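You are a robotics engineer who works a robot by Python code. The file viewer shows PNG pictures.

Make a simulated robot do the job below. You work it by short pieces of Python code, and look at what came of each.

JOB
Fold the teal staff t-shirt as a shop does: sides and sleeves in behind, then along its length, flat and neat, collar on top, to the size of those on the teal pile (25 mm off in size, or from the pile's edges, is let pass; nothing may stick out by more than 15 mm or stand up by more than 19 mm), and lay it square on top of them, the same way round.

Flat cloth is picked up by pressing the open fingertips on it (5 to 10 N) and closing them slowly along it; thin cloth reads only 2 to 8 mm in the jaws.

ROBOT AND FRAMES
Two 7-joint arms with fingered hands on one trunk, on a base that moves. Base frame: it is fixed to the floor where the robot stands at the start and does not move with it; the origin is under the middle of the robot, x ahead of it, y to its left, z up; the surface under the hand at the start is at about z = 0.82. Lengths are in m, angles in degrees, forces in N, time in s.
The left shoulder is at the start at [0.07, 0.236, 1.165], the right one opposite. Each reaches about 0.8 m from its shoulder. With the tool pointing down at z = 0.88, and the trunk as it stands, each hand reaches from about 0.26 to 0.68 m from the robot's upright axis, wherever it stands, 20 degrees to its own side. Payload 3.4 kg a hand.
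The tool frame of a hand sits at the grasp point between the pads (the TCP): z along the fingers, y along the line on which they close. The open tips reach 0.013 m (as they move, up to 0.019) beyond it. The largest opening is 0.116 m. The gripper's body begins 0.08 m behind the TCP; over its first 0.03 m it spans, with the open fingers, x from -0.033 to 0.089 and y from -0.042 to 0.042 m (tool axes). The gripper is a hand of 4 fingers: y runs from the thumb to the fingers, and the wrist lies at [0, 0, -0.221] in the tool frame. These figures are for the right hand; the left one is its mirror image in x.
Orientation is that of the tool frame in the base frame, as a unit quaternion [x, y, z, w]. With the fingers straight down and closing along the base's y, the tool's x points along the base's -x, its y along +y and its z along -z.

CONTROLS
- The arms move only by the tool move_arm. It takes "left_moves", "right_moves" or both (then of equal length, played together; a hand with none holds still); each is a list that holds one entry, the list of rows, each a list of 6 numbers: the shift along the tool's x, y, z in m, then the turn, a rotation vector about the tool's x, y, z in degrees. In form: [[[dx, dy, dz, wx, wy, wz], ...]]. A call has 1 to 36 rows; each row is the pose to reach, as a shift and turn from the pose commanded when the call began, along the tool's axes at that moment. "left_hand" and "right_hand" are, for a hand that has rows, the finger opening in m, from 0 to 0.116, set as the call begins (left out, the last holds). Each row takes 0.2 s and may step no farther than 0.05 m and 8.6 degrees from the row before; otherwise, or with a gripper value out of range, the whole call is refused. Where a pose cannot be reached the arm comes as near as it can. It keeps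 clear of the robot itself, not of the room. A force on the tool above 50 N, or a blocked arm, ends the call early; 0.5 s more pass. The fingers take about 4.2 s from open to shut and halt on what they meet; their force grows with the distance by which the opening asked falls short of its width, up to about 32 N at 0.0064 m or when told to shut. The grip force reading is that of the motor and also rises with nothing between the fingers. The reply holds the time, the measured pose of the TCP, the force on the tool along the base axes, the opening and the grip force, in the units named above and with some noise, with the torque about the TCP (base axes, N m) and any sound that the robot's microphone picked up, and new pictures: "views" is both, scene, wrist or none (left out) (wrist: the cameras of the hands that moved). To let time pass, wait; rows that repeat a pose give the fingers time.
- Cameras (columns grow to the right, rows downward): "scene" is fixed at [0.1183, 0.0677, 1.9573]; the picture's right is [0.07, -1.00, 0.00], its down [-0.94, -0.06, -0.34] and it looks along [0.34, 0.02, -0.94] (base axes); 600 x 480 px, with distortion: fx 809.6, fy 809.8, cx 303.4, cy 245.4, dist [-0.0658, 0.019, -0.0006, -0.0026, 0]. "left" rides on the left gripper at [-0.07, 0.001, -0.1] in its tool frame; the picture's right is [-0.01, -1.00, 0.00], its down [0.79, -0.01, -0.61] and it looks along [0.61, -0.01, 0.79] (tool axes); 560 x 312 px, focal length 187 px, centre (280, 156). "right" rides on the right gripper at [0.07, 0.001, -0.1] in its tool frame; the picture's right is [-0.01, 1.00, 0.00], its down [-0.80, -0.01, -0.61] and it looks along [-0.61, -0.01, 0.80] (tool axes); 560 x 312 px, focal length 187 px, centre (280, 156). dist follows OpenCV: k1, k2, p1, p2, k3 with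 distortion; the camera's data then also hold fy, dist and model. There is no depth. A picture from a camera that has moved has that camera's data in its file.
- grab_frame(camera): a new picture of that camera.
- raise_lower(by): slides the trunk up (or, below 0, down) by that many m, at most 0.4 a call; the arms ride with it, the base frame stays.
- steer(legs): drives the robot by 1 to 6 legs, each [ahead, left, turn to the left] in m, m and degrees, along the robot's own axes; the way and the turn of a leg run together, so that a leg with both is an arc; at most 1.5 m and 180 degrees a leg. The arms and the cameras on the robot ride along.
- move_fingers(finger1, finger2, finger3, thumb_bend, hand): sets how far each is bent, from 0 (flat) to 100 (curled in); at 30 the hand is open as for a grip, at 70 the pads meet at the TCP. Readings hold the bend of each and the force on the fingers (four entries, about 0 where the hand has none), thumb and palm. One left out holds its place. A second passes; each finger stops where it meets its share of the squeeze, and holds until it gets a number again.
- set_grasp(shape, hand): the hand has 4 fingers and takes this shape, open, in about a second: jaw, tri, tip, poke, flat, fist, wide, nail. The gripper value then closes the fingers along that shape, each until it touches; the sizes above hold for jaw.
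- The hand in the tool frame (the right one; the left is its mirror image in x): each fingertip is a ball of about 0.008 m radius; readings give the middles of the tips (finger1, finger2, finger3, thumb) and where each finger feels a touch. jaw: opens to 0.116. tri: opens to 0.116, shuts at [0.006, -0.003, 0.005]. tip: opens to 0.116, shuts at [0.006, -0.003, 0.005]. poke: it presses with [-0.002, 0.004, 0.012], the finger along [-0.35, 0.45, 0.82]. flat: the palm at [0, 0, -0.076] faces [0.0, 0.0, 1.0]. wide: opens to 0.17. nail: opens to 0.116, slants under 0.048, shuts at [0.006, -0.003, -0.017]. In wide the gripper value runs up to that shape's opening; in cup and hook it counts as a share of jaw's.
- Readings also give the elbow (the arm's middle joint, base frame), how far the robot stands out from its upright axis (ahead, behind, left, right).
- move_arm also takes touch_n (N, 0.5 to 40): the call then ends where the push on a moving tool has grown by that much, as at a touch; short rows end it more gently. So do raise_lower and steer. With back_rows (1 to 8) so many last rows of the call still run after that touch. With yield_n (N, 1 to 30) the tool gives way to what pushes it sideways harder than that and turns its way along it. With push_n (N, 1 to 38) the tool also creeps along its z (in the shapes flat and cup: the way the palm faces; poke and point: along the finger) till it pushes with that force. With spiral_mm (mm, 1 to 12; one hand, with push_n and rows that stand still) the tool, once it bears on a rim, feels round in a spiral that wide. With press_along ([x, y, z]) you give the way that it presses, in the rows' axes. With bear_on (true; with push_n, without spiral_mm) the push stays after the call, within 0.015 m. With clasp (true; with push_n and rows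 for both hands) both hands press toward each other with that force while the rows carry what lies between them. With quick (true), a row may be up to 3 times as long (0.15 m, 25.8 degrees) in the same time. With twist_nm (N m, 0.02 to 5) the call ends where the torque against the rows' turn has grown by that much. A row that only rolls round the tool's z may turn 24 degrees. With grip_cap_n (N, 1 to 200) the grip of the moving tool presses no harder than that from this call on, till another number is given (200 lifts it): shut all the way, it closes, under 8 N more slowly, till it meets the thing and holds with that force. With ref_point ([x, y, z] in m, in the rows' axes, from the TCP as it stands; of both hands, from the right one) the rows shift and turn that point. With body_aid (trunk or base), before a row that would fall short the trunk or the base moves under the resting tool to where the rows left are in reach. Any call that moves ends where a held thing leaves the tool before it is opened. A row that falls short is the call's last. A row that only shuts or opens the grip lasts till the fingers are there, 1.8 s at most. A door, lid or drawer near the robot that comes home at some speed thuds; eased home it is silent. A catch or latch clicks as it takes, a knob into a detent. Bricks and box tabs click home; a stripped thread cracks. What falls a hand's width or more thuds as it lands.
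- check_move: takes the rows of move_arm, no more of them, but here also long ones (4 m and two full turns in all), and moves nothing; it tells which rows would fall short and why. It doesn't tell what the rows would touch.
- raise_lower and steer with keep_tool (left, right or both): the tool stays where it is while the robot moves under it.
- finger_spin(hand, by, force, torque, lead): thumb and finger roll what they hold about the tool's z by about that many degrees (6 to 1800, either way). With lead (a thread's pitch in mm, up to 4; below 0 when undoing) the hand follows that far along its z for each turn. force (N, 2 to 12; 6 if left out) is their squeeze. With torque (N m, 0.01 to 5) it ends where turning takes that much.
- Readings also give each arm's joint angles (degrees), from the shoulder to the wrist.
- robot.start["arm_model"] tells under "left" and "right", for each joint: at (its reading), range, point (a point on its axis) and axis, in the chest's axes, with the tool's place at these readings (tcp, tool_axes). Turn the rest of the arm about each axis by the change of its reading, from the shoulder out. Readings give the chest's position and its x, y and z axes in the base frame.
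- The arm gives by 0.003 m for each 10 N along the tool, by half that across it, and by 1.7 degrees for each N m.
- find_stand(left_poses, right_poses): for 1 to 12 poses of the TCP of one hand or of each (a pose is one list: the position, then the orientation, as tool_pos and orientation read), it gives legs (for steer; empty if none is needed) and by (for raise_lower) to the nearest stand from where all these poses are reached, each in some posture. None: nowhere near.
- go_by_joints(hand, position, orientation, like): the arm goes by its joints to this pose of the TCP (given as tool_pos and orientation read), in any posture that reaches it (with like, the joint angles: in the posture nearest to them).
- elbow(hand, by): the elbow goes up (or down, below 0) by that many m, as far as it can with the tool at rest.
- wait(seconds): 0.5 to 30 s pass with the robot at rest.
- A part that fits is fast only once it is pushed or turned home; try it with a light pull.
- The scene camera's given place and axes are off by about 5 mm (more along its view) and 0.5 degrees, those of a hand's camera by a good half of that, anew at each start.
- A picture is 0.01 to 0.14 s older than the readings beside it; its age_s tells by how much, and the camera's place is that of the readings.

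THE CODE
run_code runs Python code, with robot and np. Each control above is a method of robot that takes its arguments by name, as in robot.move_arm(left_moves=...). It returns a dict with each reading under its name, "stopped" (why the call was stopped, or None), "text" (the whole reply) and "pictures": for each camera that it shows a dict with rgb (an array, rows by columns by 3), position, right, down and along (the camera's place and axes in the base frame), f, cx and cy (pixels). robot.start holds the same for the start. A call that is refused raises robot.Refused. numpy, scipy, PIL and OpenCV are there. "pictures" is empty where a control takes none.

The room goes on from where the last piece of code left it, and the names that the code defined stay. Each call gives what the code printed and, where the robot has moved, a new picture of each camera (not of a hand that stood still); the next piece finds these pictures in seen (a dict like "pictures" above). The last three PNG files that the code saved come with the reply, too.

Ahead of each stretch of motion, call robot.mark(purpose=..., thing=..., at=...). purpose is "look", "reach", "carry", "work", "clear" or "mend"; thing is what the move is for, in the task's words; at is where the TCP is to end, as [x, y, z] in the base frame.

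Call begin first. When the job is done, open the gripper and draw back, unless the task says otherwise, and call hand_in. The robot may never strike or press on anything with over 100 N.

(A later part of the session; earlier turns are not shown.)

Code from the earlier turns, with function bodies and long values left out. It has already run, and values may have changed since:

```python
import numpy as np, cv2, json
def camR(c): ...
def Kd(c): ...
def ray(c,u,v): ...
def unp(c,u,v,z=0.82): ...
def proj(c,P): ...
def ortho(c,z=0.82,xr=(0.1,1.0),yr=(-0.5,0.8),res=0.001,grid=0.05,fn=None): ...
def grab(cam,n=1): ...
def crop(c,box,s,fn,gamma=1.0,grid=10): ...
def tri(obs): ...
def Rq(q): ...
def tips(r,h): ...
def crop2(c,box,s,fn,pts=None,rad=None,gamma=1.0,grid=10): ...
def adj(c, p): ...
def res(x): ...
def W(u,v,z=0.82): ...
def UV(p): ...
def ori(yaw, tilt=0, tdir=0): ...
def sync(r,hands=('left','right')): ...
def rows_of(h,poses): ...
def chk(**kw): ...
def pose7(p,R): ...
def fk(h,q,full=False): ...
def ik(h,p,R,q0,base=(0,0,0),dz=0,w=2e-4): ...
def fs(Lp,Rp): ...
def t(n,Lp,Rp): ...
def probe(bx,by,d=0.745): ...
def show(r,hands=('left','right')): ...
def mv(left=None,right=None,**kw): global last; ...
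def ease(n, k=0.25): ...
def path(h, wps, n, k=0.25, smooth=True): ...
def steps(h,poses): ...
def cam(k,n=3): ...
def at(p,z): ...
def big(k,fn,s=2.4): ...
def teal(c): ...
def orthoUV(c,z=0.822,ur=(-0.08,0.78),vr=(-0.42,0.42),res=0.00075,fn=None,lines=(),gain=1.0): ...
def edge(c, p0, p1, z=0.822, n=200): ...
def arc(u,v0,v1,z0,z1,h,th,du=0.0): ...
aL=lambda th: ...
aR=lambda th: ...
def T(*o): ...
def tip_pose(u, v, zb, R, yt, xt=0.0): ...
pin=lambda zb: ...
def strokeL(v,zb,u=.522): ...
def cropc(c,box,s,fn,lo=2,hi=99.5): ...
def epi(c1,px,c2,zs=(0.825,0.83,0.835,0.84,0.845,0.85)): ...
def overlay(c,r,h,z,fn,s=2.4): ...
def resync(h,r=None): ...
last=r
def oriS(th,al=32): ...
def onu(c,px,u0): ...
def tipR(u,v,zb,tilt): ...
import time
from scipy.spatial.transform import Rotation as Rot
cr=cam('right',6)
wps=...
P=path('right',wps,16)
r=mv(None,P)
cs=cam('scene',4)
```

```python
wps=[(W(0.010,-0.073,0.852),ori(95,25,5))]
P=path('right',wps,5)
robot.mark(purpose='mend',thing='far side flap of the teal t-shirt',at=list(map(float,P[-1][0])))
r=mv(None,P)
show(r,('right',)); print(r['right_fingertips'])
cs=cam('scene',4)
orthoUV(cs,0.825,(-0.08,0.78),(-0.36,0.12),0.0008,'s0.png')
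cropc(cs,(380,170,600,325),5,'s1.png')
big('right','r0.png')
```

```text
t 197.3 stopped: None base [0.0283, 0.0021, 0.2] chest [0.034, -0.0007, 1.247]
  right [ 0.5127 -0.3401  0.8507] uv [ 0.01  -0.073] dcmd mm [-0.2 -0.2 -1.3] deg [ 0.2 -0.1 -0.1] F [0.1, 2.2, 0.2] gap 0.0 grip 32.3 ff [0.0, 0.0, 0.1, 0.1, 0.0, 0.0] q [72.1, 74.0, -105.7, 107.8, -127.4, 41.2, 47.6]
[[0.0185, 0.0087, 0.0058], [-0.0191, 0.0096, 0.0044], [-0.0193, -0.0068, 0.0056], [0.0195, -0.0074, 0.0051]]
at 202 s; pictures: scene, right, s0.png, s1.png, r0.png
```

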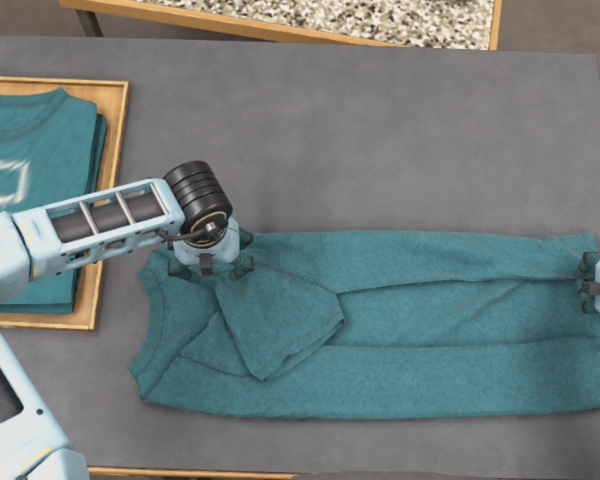

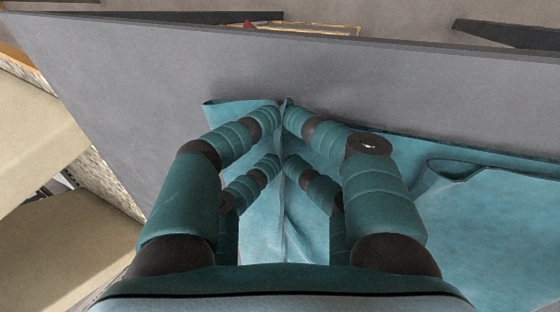

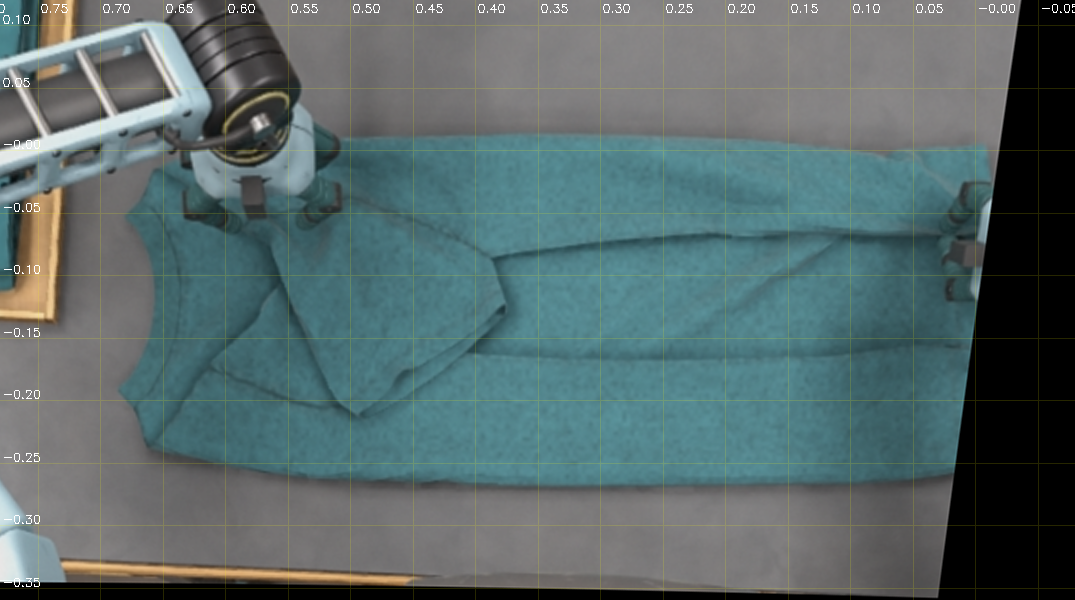

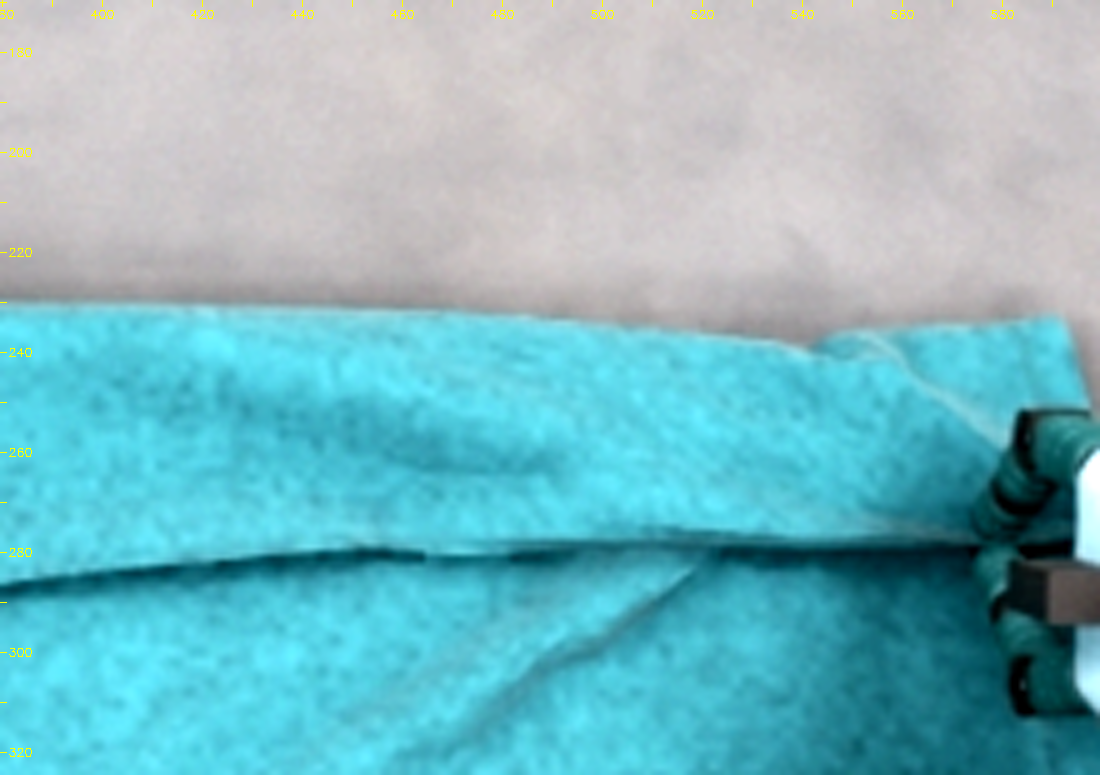

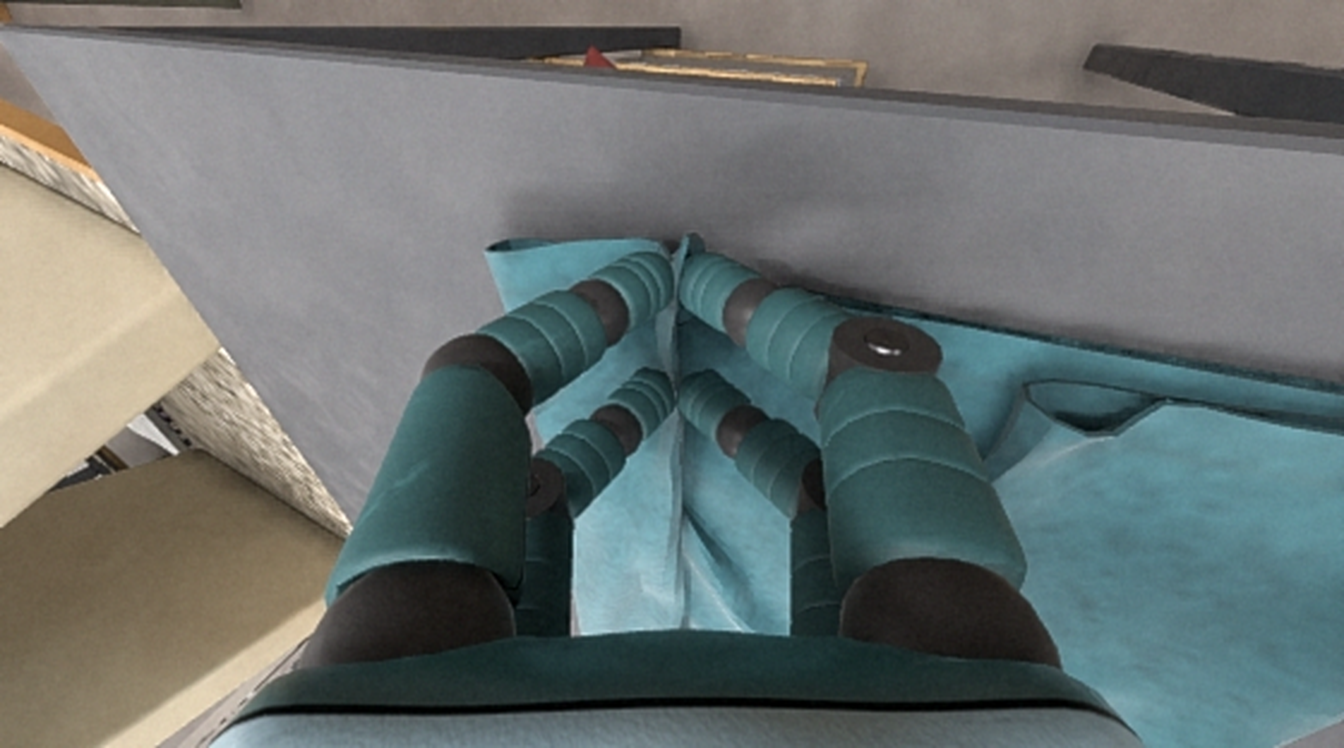

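```python
P=path('right',[(W(0.020,-0.069,0.847),ori(95,25,5))],4)
robot.mark(purpose='mend',thing='far hem corner of the teal t-shirt',at=list(map(float,P[-1][0])))
r=mv(None,P)
P=path('right',[(W(0.020,-0.072,0.848),ori(95,18,5)),(W(0.020,-0.090,0.848),ori(95,8,5)),(W(0.020,-0.115,0.856),ori(95,0,5)),(W(0.022,-0.15,0.905),ori(88,0,5))],14)
print(steps('right',P))
robot.mark(purpose='clear',thing='far hem corner of the teal t-shirt',at=list(map(float,P[-1][0])))
r=mv(None,P,right_hand=0.018)
show(r,('right',))
cs=cam('scene',4)
orthoUV(cs,0.825,(-0.08,0.78),(-0.36,0.12),0.0008,'s0.png')
big('right','r0.png'); big('left','l0.png')
```

```text
(np.float64(0.016), np.float64(4.0))
t 207.0 stopped: None base [0.0283, 0.0021, 0.2] chest [0.0339, -0.0008, 1.2455]
  right [ 0.4344 -0.3354  0.9035] uv [ 0.021 -0.151] dcmd mm [-0.8 -0.7 -1.5] deg [ 0.1 -0.4  0.1] F [-0.1, 0.1, -0.7] gap 0.0181 grip 0.0 ff [0.0, 0.1, 0.0, 0.0, 0.1, 0.1] q [83.2, 76.5, -104.6, 113.9, -100.7, 71.0, 41.5]
at 207 s; pictures: scene, right, s0.png, r0.png, l0.png
```

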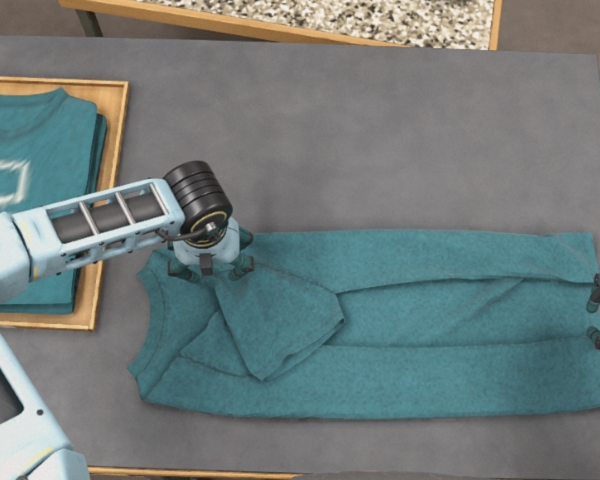

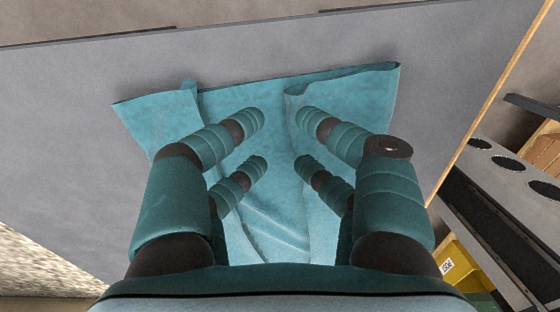

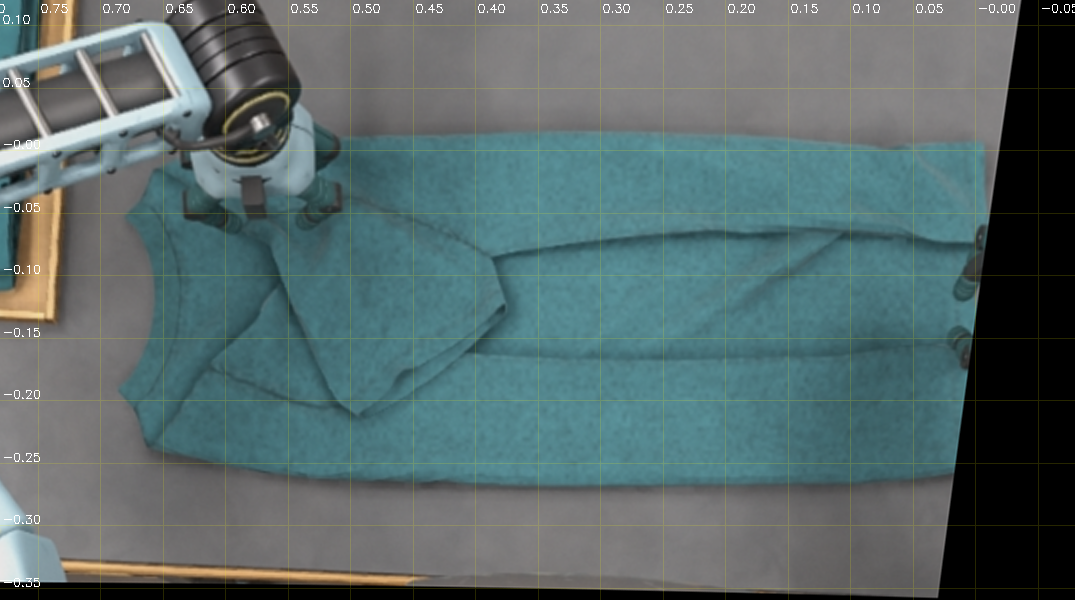

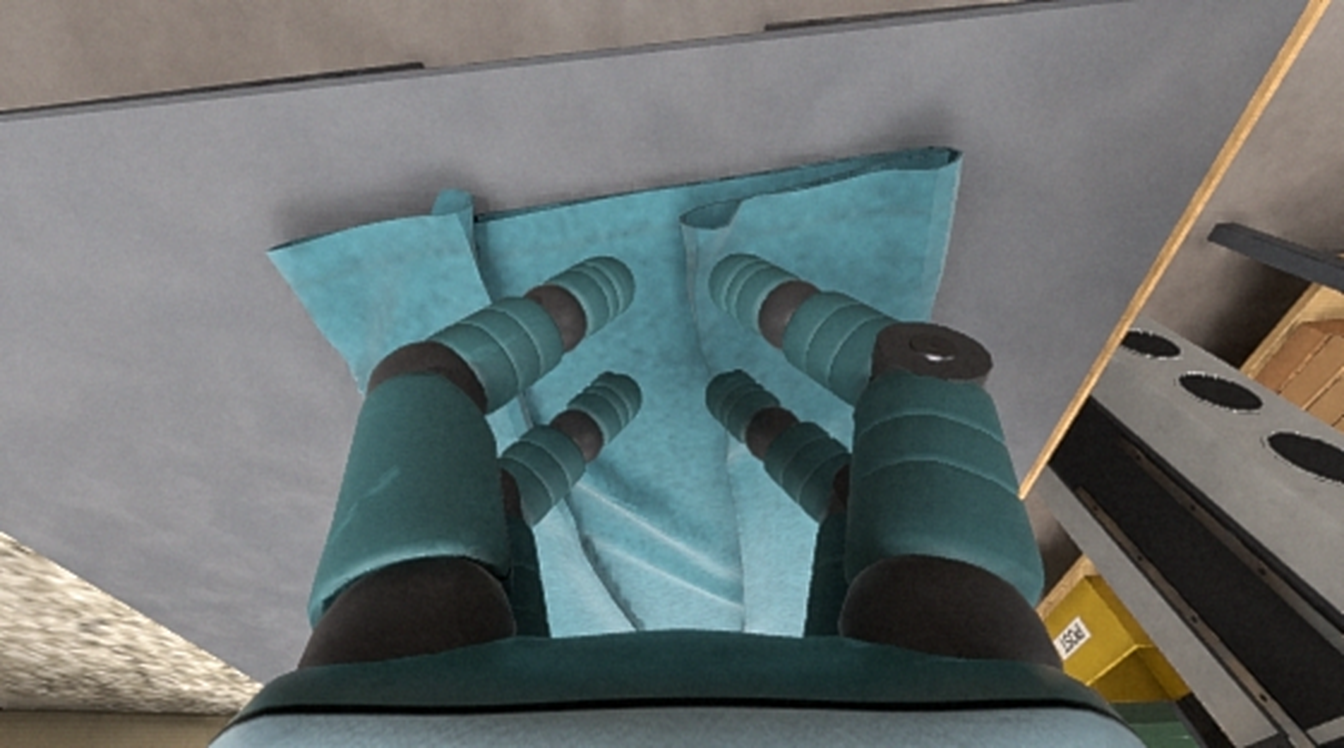

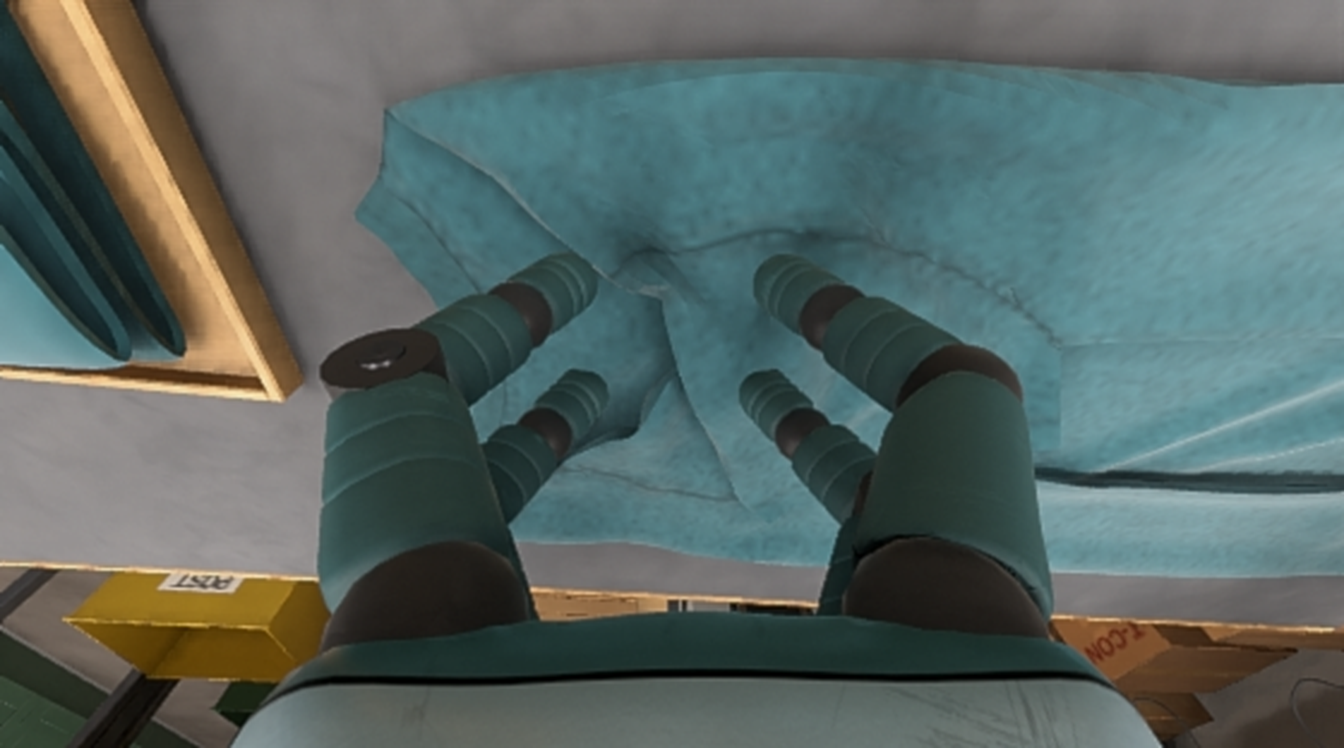

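```python
cs=cam('scene',8); cl=cam('left',6); cr=cam('right',6)
cropc(cs,(0,65,150,200),7,'s0.png')
cropc(cl,(0,0,140,180),6,'l0.png')
orthoUV(cr,0.824,(-0.06,0.16),(-0.31,0.06),0.0004,'r0.png')
```

```text
at 207 s; pictures: s0.png, l0.png, r0.png
```

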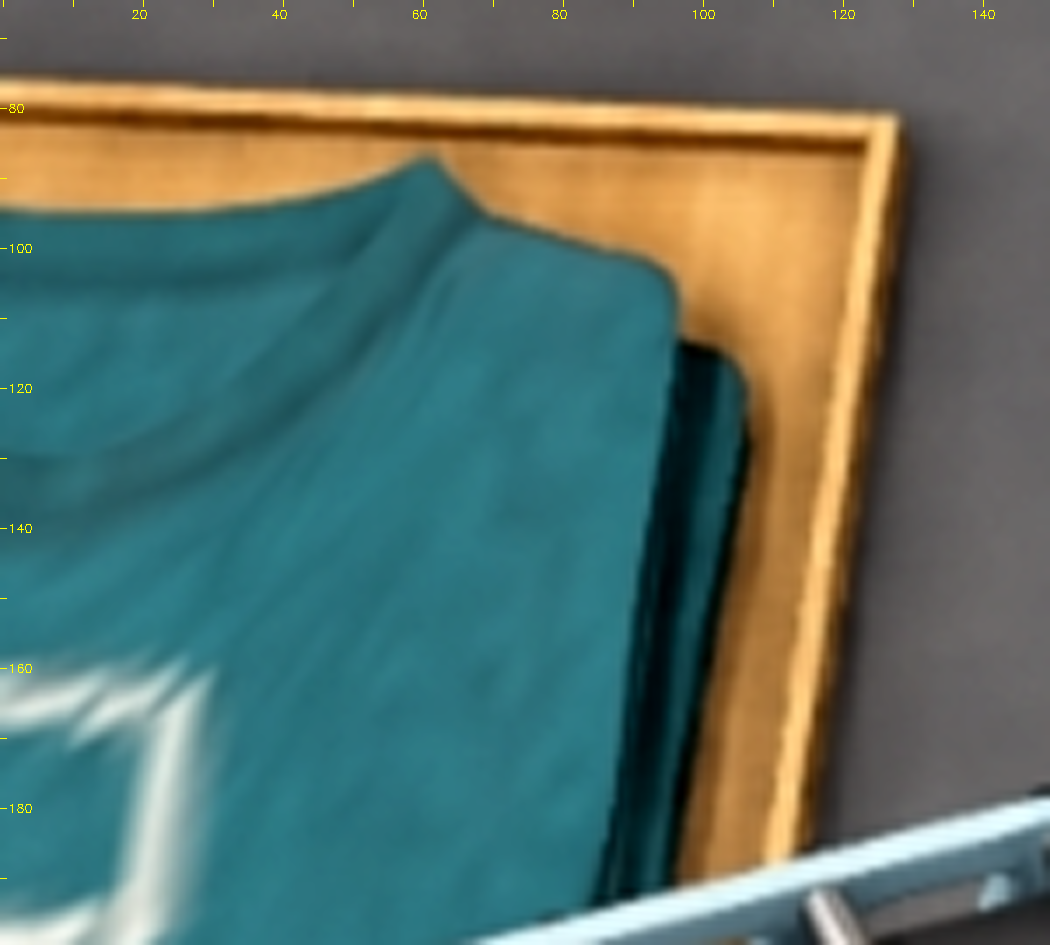

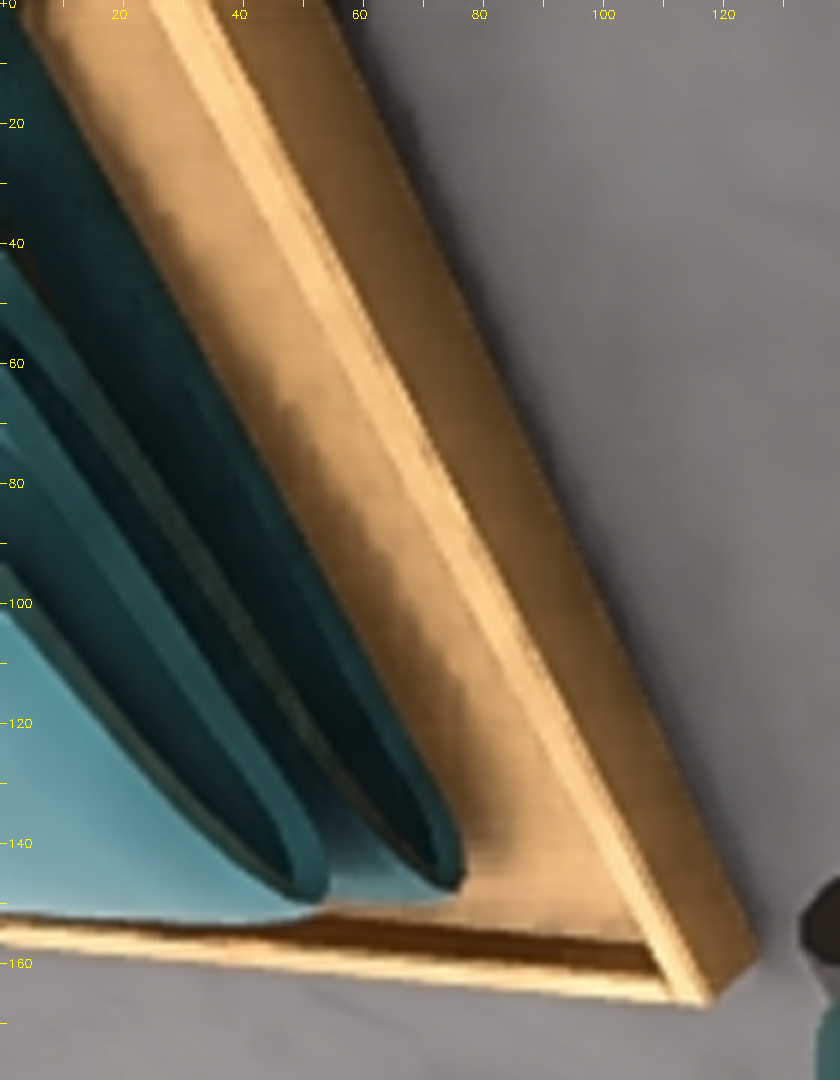

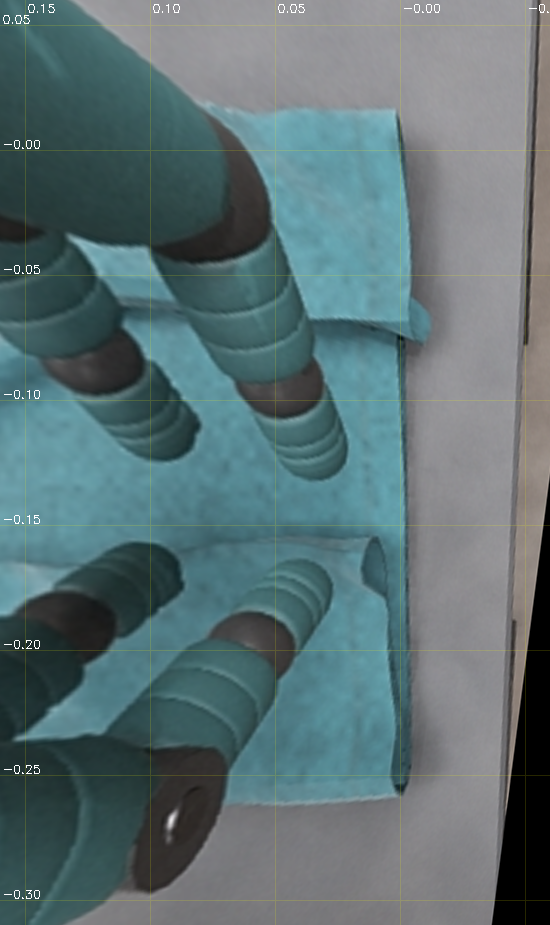

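```python
import inspect
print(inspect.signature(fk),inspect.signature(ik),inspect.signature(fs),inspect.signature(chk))
am=robot.start['arm_model']
for h in ('left','right'):
    print(h, am[h] if not isinstance(am[h],dict) else {k:v for k,v in am[h].items()})
print({k:robot.start[k] for k in robot.start if 'chest' in k})
print({k:last[k] for k in last if 'chest' in k or 'trunk' in k or 'elbow' in k or 'joint' in k})
```

```text
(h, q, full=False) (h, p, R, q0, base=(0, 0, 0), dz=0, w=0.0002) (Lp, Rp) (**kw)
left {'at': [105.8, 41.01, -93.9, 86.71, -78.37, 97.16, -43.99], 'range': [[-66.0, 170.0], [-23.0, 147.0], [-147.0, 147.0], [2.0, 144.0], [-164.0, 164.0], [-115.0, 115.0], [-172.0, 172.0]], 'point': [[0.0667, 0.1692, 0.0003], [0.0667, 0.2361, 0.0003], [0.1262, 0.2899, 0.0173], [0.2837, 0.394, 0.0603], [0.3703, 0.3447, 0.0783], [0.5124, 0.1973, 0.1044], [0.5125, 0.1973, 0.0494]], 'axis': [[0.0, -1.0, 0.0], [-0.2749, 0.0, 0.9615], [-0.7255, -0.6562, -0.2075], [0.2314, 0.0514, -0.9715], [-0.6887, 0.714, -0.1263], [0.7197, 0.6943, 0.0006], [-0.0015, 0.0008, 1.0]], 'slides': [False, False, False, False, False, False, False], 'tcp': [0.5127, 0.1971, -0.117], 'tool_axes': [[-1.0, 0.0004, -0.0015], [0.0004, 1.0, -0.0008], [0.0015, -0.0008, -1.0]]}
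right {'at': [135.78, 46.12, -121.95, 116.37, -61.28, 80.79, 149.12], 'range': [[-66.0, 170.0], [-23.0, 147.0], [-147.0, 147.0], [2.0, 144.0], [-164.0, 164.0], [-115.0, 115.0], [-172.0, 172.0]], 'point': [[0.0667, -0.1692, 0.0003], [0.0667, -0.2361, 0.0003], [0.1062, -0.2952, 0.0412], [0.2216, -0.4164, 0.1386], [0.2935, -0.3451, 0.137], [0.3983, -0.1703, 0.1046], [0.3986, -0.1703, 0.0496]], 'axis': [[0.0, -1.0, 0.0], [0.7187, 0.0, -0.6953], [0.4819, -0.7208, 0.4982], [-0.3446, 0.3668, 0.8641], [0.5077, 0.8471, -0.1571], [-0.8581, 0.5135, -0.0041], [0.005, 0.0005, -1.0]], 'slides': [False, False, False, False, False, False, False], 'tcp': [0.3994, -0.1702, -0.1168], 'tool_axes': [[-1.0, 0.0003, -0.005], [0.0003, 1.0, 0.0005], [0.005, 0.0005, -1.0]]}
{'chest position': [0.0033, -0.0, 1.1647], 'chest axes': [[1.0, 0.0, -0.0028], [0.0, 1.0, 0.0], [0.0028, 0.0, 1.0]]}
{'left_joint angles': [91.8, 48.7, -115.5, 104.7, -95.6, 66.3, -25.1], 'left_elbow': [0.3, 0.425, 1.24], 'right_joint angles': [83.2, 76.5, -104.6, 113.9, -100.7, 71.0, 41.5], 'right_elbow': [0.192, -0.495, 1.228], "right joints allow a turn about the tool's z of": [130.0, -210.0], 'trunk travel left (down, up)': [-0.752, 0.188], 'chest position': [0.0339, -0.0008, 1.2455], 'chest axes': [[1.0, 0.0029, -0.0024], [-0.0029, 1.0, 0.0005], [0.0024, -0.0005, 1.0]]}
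at 207 s; pictures: none, as the robot has not moved
```

```python
ARM={h:{k:np.array(robot.start['arm_model'][h][k],float) for k in ('at','range','point','axis','tcp','tool_axes')} for h in ('left','right')}
for h in ARM:
    ARM[h]['axis']/=np.linalg.norm(ARM[h]['axis'],axis=1)[:,None]
    u_,s_,v_=np.linalg.svd(ARM[h]['tool_axes'].T); ARM[h]['R']=u_@v_
def rotm(a,t):
    K=np.array([[0,-a[2],a[1]],[a[2],0,-a[0]],[-a[1],a[0],0]]); return np.eye(3)+np.sin(t)*K+(1-np.cos(t))*K@K
def FK(h,q):
    A=ARM[h]; R=np.eye(3); t=np.zeros(3); pts=[];axs=[]
    for i in range(7):
        pts.append(R@A['point'][i]+t); axs.append(R@A['axis'][i])
        Ri=rotm(A['axis'][i],np.radians(q[i]-A['at'][i])); ti=A['point'][i]-Ri@A['point'][i]
        t=R@ti+t; R=R@Ri
    return R@A['tcp']+t,R@A['R'],np.array(pts),np.array(axs)
def chest(base,zc):
    Rb=rotm(np.array([0,0,1.]),np.radians(base[2])); return np.array([base[0],base[1],zc])+Rb@np.array([0.005,0,0]),Rb
def IK(h,p,R,q0,base,zc,it=30):
    c,Rb=chest(base,zc); p=Rb.T@(p-c); R=Rb.T@R; q=np.array(q0,float); lo,hi=ARM[h]['range'].T; mid=(lo+hi)/2; half=(hi-lo)/2
    for k in range(it):
        pp,RR,pts,axs=FK(h,q); e=np.r_[p-pp,0.25*Rot.from_matrix(R@RR.T).as_rotvec()]
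        if np.linalg.norm(e)<3e-4 and k>1: break
        J=np.r_[np.cross(axs,pp-pts).T,0.25*axs.T]
        z=(q-mid)/half; w=1/(1+30*np.clip(np.abs(z)-0.8,0,1)/0.2)
        Jw=J*w; Jp=(Jw.T@np.linalg.inv(Jw@Jw.T+2e-4*np.eye(6)))*w[:,None]
        g=-0.15*np.sign(z)*np.clip(np.abs(z)-0.7,0,1)
        dq=Jp@e+(np.eye(7)-Jp@J)@g*(k<6)
        dq*=min(1,0.35/max(1e-9,np.abs(dq).max()))
        q=np.clip(q+np.degrees(dq),lo+1,hi-1)
    pp,RR,pts,axs=FK(h,q); e=np.r_[p-pp,0.25*Rot.from_matrix(R@RR.T).as_rotvec()]
    return q,np.linalg.norm(e),(pts@Rb.T+c)
def track(h,poses,q0,base,zc):
    q=np.array(q0,float); out=[]
    for i,(p,R) in enumerate(poses):
        b=base[i] if isinstance(base,list) else base; z=zc[i] if isinstance(zc,list) else zc
        q,e,pts=IK(h,p,R,q,b,z); lo,hi=ARM[h]['range'].T
        out.append((q.copy(),e,np.minimum(q-lo,hi-q),pts))
    return out
QL=np.array(last['left_joint angles']); QR=np.array(last['right_joint angles'])
for h,q in (('left',QL),('right',QR)):
    c,Rb=chest((0.0283,0.0021,0.2),1.2455); print(Rb@FK(h,q)[0]+c,last[h+'_tool_pos'])
VL,VR=-0.033,-0.212
def foldposes(v,ts,tilt):
    out=[]
    for t in ts:
        u=0.02+0.635*t; z=0.836+0.3175*(1-abs(2*t-1))
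        out.append((W(u,v,z),ori(5,tilt(t),275)))
    return out
t0=time.time()
for base in [(-0.05,-0.2,-30),(-0.05,-0.15,-40),(0.0,-0.1,-40),(0.05,-0.08,-45),(-0.075,-0.25,-20),(-0.075,-0.1,-50)]:
  for zc in (1.2455,):
    s=''
    for h,v,q in (('left',VL,QL),('right',VR,QR)):
        o=track(h,foldposes(v,[0,0]+list(np.linspace(0,0.75,16)),lambda t:min(45,90*t)),q,base,zc)[2:]
        s+=f" {h[0]}:"+''.join('.' if (e<0.002 and m.min()>6) else ('l' if e<0.002 else 'X') for _,e,m,_ in o)+str(np.round(o[0][0]).astype(int))+str(np.round(o[10][0]).astype(int))
    print(base,zc,s)
print(time.time()-t0)
```

```text
[0.47702864 0.21234207 0.89530934] [0.4794, 0.2092, 0.8932]
[ 0.43221739 -0.3325014   0.90556388] [0.4344, -0.3354, 0.9035]
(-0.05, -0.2, -30) 1.2455  l:................[  78   20 -108   50  -84   65  -25][105 106 -90  97 -52  83 -61] r:..lXXXXXXXXXXXXX[  68   -6  -98   62 -106   75  127][140 -22 -95  74 -62  90 158]
(-0.05, -0.15, -40) 1.2455  l:................[  79   30 -109   56  -84   64  -19][108 119 -88 106 -56  84 -55] r:.lXXXXXXXXXXXXXX[  63  -17  -90   46 -114   78  110][158 -22 -90  80 -54  80 145]
(0.0, -0.1, -40) 1.2455  l:................[  78   23 -109   57  -86   65  -10][110 124 -89 122 -58  79 -44] r:....lXXXXXXXXXXX[  70    1 -100   70 -106   74  117][159 -22 -90  84 -50  85 146]
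(0.05, -0.08, -45) 1.2455  l:.......lll.lXXl.[  80   30 -111   73  -91   63    5][124 139 -90 135 -63  89 -35] r:....lXXXXXXXXXXX[  70    6 -101   80 -108   75  118][169 -22 -85  88 -43  83 144]
(-0.075, -0.25, -20) 1.2455  l:X...............[  72   -3 -105   13  -81   70  -49][ 97  85 -86  78 -49  85 -70] r:...XXXXXXXXXXXXX[  69   -3  -98   63 -106   75  134][114 -22 -80  69 -88 105 161]
(-0.075, -0.1, -50) 1.2455  l:................[  78   35 -109   50  -80   64  -21][109 127 -86 106 -59  84 -52] r:XXXXXXXXXXXXXXXX[  68  -22 -100   36 -102   69  100][167 -22 -90  82 -50  72 136]
1.330761432647705
at 207 s; pictures: none, as the robot has not moved
```

```python
def window(base,zc,h,tilt=0,tdir=275,us=np.arange(-0.02,0.70,0.03),vl=VL,vr=VR):
    ok=np.ones(len(us),bool)
    for hand,v,q0,order in (('left',vl,[80,45,-110,85,-90,65,-20],range(len(us)-1,-1,-1)),('right',vr,[80,50,-105,95,-100,70,130],range(len(us)))):
        q=np.array(q0,float); good=q.copy()
        for i in order:
            p=W(us[i],v,0.836+h); R=ori(5,tilt,tdir)
            c,Rb=chest(base,zc); wr=p-0.221*R[:,2]; sh=c+Rb@np.array([0.0667,0.236 if hand=='left' else -0.236,0])
            if np.linalg.norm(wr-sh)>0.6: ok[i]=False; continue
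            q,e,pts=IK(hand,p,R,good,base,zc,it=20); lo,hi=ARM[hand]['range'].T; m=np.minimum(q-lo,hi-q)
            f=e<0.002 and m.min()>3 and q[3]>25 and np.hypot(*(p[:2]-c[:2]))>0.27 and np.hypot(*(wr[:2]-c[:2]))>0.27
            if f: good=q
            ok[i]&=f
    return (round(us[ok].min(),2),round(us[ok].max(),2)) if ok.any() else None
t0=time.time()
for b in [(0.06,-0.1),(0.10,-0.1),(0.04,-0.03),(0.08,-0.03),(0.0,0.03),(0.04,0.03),(0.08,0.03),(-0.05,0.15)]:
    for th in (-35,-25,-15,-5,5):
        print(b,th,'low',window(b+(th,),1.2,0),'high',window(b+(th,),1.2,0.3))
print(time.time()-t0)
```

```text
(0.06, -0.1) -35 low (np.float64(-0.02), np.float64(0.28)) high (np.float64(0.1), np.float64(0.28))
(0.06, -0.1) -25 low (np.float64(-0.02), np.float64(0.31)) high (np.float64(0.19), np.float64(0.31))
(0.06, -0.1) -15 low (np.float64(0.04), np.float64(0.37)) high (np.float64(0.28), np.float64(0.37))
(0.06, -0.1) -5 low (np.float64(0.1), np.float64(0.4)) high (np.float64(0.1), np.float64(0.4))
(0.06, -0.1) 5 low (np.float64(0.16), np.float64(0.46)) high (np.float64(0.16), np.float64(0.43))
(0.1, -0.1) -35 low (np.float64(-0.02), np.float64(0.16)) high (np.float64(0.1), np.float64(0.16))
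(0.1, -0.1) -25 low (np.float64(-0.02), np.float64(0.16)) high None
(0.1, -0.1) -15 low (np.float64(0.04), np.float64(0.16)) high None
(0.1, -0.1) -5 low (np.float64(0.07), np.float64(0.4)) high (np.float64(0.4), np.float64(0.4))
(0.1, -0.1) 5 low (np.float64(0.16), np.float64(0.16)) high (np.float64(0.13), np.float64(0.16))
(0.04, -0.03) -35 low (np.float64(0.04), np.float64(0.34)) high (np.float64(0.19), np.float64(0.34))
(0.04, -0.03) -25 low (np.float64(0.07), np.float64(0.4)) high (np.float64(0.28), np.float64(0.37))
(0.04, -0.03) -15 low (np.float64(0.13), np.float64(0.43)) high (np.float64(0.34), np.float64(0.43))
(0.04, -0.03) -5 low (np.float64(0.19), np.float64(0.49)) high (np.float64(0.19), np.float64(0.46))
(0.04, -0.03) 5 low (np.float64(0.25), np.float64(0.52)) high (np.float64(0.25), np.float64(0.25))
(0.08, -0.03) -35 low (np.float64(0.01), np.float64(0.28)) high (np.float64(0.19), np.float64(0.28))
(0.08, -0.03) -25 low (np.float64(0.04), np.float64(0.28)) high (np.float64(0.25), np.float64(0.28))
(0.08, -0.03) -15 low (np.float64(0.1), np.float64(0.43)) high (np.float64(0.43), np.float64(0.43))
(0.08, -0.03) -5 low (np.float64(0.16), np.float64(0.49)) high (np.float64(0.16), np.float64(0.46))
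(0.08, -0.03) 5 low (np.float64(0.22), np.float64(0.28)) high (np.float64(0.22), np.float64(0.25))
(0.0, 0.03) -35 low (np.float64(0.1), np.float64(0.37)) high (np.float64(0.25), np.float64(0.37))
(0.0, 0.03) -25 low (np.float64(0.16), np.float64(0.43)) high (np.float64(0.34), np.float64(0.43))
(0.0, 0.03) -15 low (np.float64(0.22), np.float64(0.49)) high (np.float64(0.22), np.float64(0.49))
(0.0, 0.03) -5 low (np.float64(0.28), np.float64(0.52)) high (np.float64(0.28), np.float64(0.52))
(0.0, 0.03) 5 low (np.float64(0.34), np.float64(0.58)) high None
(0.04, 0.03) -35 low (np.float64(0.07), np.float64(0.4)) high (np.float64(0.25), np.float64(0.4))
(0.04, 0.03) -25 low (np.float64(0.13), np.float64(0.46)) high (np.float64(0.34), np.float64(0.46))
(0.04, 0.03) -15 low (np.float64(0.19), np.float64(0.49)) high (np.float64(0.19), np.float64(0.49))
(0.04, 0.03) -5 low (np.float64(0.25), np.float64(0.55)) high (np.float64(0.25), np.float64(0.52))
(0.04, 0.03) 5 low (np.float64(0.31), np.float64(0.58)) high (np.float64(0.31), np.float64(0.31))
(0.08, 0.03) -35 low (np.float64(0.07), np.float64(0.31)) high (np.float64(0.25), np.float64(0.31))
(0.08, 0.03) -25 low (np.float64(0.1), np.float64(0.31)) high (np.float64(0.31), np.float64(0.31))
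(0.08, 0.03) -15 low (np.float64(0.16), np.float64(0.31)) high None
(0.08, 0.03) -5 low (np.float64(0.22), np.float64(0.55)) high (np.float64(0.22), np.float64(0.28))
(0.08, 0.03) 5 low (np.float64(0.28), np.float64(0.31)) high (np.float64(0.28), np.float64(0.31))
(-0.05, 0.15) -35 low (np.float64(0.25), np.float64(0.46)) high (np.float64(0.4), np.float64(0.46))
(-0.05, 0.15) -25 low (np.float64(0.31), np.float64(0.52)) high (np.float64(0.34), np.float64(0.52))
(-0.05, 0.15) -15 low (np.float64(0.37), np.float64(0.58)) high (np.float64(0.4), np.float64(0.58))
(-0.05, 0.15) -5 low (np.float64(0.46), np.float64(0.64)) high (np.float64(0.46), np.float64(0.64))
(-0.05, 0.15) 5 low (np.float64(0.52), np.float64(0.67)) high None
13.660508871078491
at 207 s; pictures: none, as the robot has not moved
```

```python
def rep(o):
    return ''.join('.' if (e<0.002 and m.min()>6 and q[3]>22) else ('l' if e<0.002 else 'X') for q,e,m,_ in o)
def poly(pts,n):
    pts=np.array(pts,float); d=np.r_[0,np.cumsum(np.linalg.norm(np.diff(pts[:,:2],axis=0),axis=1)+1e-6)]; s=np.linspace(0,d[-1],n)
    return np.stack([np.interp(s,d,pts[:,i]) for i in range(pts.shape[1])],1)
for A in [(0.05,-0.09,-28),(0.06,-0.09,-30),(0.05,-0.09,-33),(0.04,-0.1,-33)]:
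  for zc in (1.245,):
   for tl in (0,15):
    B=(0.045,0.02,-10)
    s1=poly([(0.025,0.06,0),(0.025,0,0),(0.04,0,0),(0.06,0.15,tl*0.6),(0.09,0.275,tl),(0.22,0.275,0)],16); s2=poly([(0.22,0.275,0),(0.505,0.005,0)],10)
    bs=[A]*16+[tuple(np.array(A)+(np.array(B)-np.array(A))*t) for t in np.linspace(0,1,6)]+[B]*10
    S=np.r_[s1,[s1[-1]]*6,s2]
    txt=''
    for h,v,q in (('left',VL,QL),('right',VR,QR)):
        poses=[(W(u,v,0.838+hh),ori(5,t,275)) for u,hh,t in S]
        if h=='right':
            q=track(h,[(poses[0][0],ori(a)) for a in (88,60,30,5)],q,A,zc)[-1][0]
        o=track(h,poses,q,bs,zc); txt+=f" {h[0]} {rep(o)} {np.round(o[2][0]).astype(int)} {np.round(o[15][0]).astype(int)} {np.round(o[-1][0]).astype(int)}\n"
    print(A,zc,tl);print(txt,end='')
```

```text
(0.05, -0.09, -28) 1.245 0
 l ................................ [  77    3 -108   48  -87   67  -10] [ 112   51 -100  108  -75   92   -1] [  86   48 -118  103 -100   60  -17]
 r ...........................lXXX. [  70   28 -101  100 -112   74  134] [ 142   -6 -111  101  -38   63  141] [  39  -16  -84   79 -142   97  163]
(0.05, -0.09, -28) 1.245 15
 l ................................ [  77    3 -108   48  -87   67  -10] [111  51 -99 108 -75  93  -1] [  87   48 -119  103 -100   60  -17]
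 r ...........................lXXX. [  70   28 -101  100 -112   74  134] [ 143   -7 -112  101  -36   63  139] [  39  -16  -84   79 -142   97  163]
(0.06, -0.09, -30) 1.245 0
 l ................................ [  78    8 -109   56  -89   67   -5] [ 113   55 -101  112  -74   93    2] [  86   48 -118  103 -100   60  -17]
 r ...........................lXXX. [  69   27 -101  101 -112   75  134] [ 142   -7 -110  102  -38   63  141] [  39  -16  -84   79 -142   97  163]
(0.06, -0.09, -30) 1.245 15
 l ................................ [  78    8 -109   56  -89   67   -5] [112  55 -99 112 -75  94   2] [  86   48 -119  103 -100   60  -17]
 r ...........................lXXX. [  69   27 -101  101 -112   75  134] [ 143   -7 -111  102  -36   62  140] [  39  -16  -84   79 -142   97  163]
(0.05, -0.09, -33) 1.245 0
 l ................................ [  79   13 -109   59  -89   66   -4] [ 116   59 -103  113  -75   93    1] [  86   48 -118  103 -100   60  -17]
 r ...........................lXXX. [  70   21 -101   95 -111   75  131] [ 136   -9 -106   97  -44   68  141] [  39  -16  -84   79 -142   97  163]
(0.05, -0.09, -33) 1.245 15
 l ................................ [  79   13 -109   59  -89   66   -4] [ 113   60 -100  113  -76   94    1] [  86   48 -118  103 -100   60  -17]
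 r ...........................lXXX. [  70   21 -101   95 -111   75  131] [ 136   -9 -106   97  -43   68  141] [  39  -16  -84   79 -142   97  163]
(0.04, -0.1, -33) 1.245 0
 l ................................ [  79   15 -109   60  -89   66   -5] [ 117   61 -105  113  -75   93   -2] [  86   48 -118  103 -100   60  -17]
 r ...........................lXXX. [  70   18 -101   92 -110   75  131] [ 131  -11 -103   93  -48   71  143] [  39  -16  -84   79 -142   97  163]
(0.04, -0.1, -33) 1.245 15
 l ................................ [  79   15 -109   60  -89   66   -5] [ 113   61 -101  113  -76   95   -1] [  86   48 -118  103 -100   60  -17]
 r ...........................lXXX. [  70   18 -101   92 -110   75  131] [ 131  -11 -103   93  -48   71  143] [  39  -16  -84   79 -142   97  163]
at 207 s; pictures: none, as the robot has not moved
```

```python
def leg_to(cur,tgt):
    th=np.radians(tgt[2]-cur[2]); a=np.radians(cur[2]); d=np.array([[np.cos(a),np.sin(a)],[-np.sin(a),np.cos(a)]])@(np.array(tgt[:2])-np.array(cur[:2]))
    if abs(th)>1e-4:
        V=np.array([[np.sin(th),-(1-np.cos(th))],[1-np.cos(th),np.sin(th)]])/th; d=np.linalg.solve(V,d)
    return [float(d[0]),float(d[1]),float(np.degrees(th))]
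def basenow(r=None): return tuple((r or last)['robot x, y, heading'])
lg=leg_to(basenow(),(0.055,-0.088,-30)); print(lg)
robot.mark(purpose='reach',thing='hem of the teal t-shirt',at=list(map(float,W(0.025,VL,0.86))))
r=robot.steer(legs=[lg],keep_tool='right'); last=r
sync(r,('left','right')); show(r)
cs=cam('scene',4)
orthoUV(cs,0.825,(-0.08,0.78),(-0.36,0.12),0.0008,'s0.png')
big('left','l0.png')
```

```text
[0.049541407490641405, -0.08114106916679001, -30.2]
t 211.7 stopped: None base [0.0562, -0.0891, -29.7] chest [0.0615, -0.0912, 1.2455]
  left [ 0.5515 -0.1314  0.8928] uv [ 0.214 -0.016] dcmd mm [0. 0. 0.] deg [0. 0. 0.] F [-0.6, -0.4, -0.4] gap 0.04 grip 0.1 ff [0.0, 0.1, 0.0, 0.1, 0.0, 0.1] q [91.9, 48.8, -115.5, 104.9, -95.6, 66.4, -25.0]
  right [ 0.4361 -0.3323  0.9031] uv [ 0.024 -0.149] dcmd mm [0. 0. 0.] deg [0. 0. 0.] F [-0.1, -0.2, 0.0] gap 0.0181 grip 0.0 ff [0.0, 0.1, 0.1, 0.1, 0.1, 0.0] q [82.0, 18.7, -101.4, 90.7, -98.4, 76.0, 46.1]
at 212 s; pictures: scene, right, left, s0.png, l0.png
```

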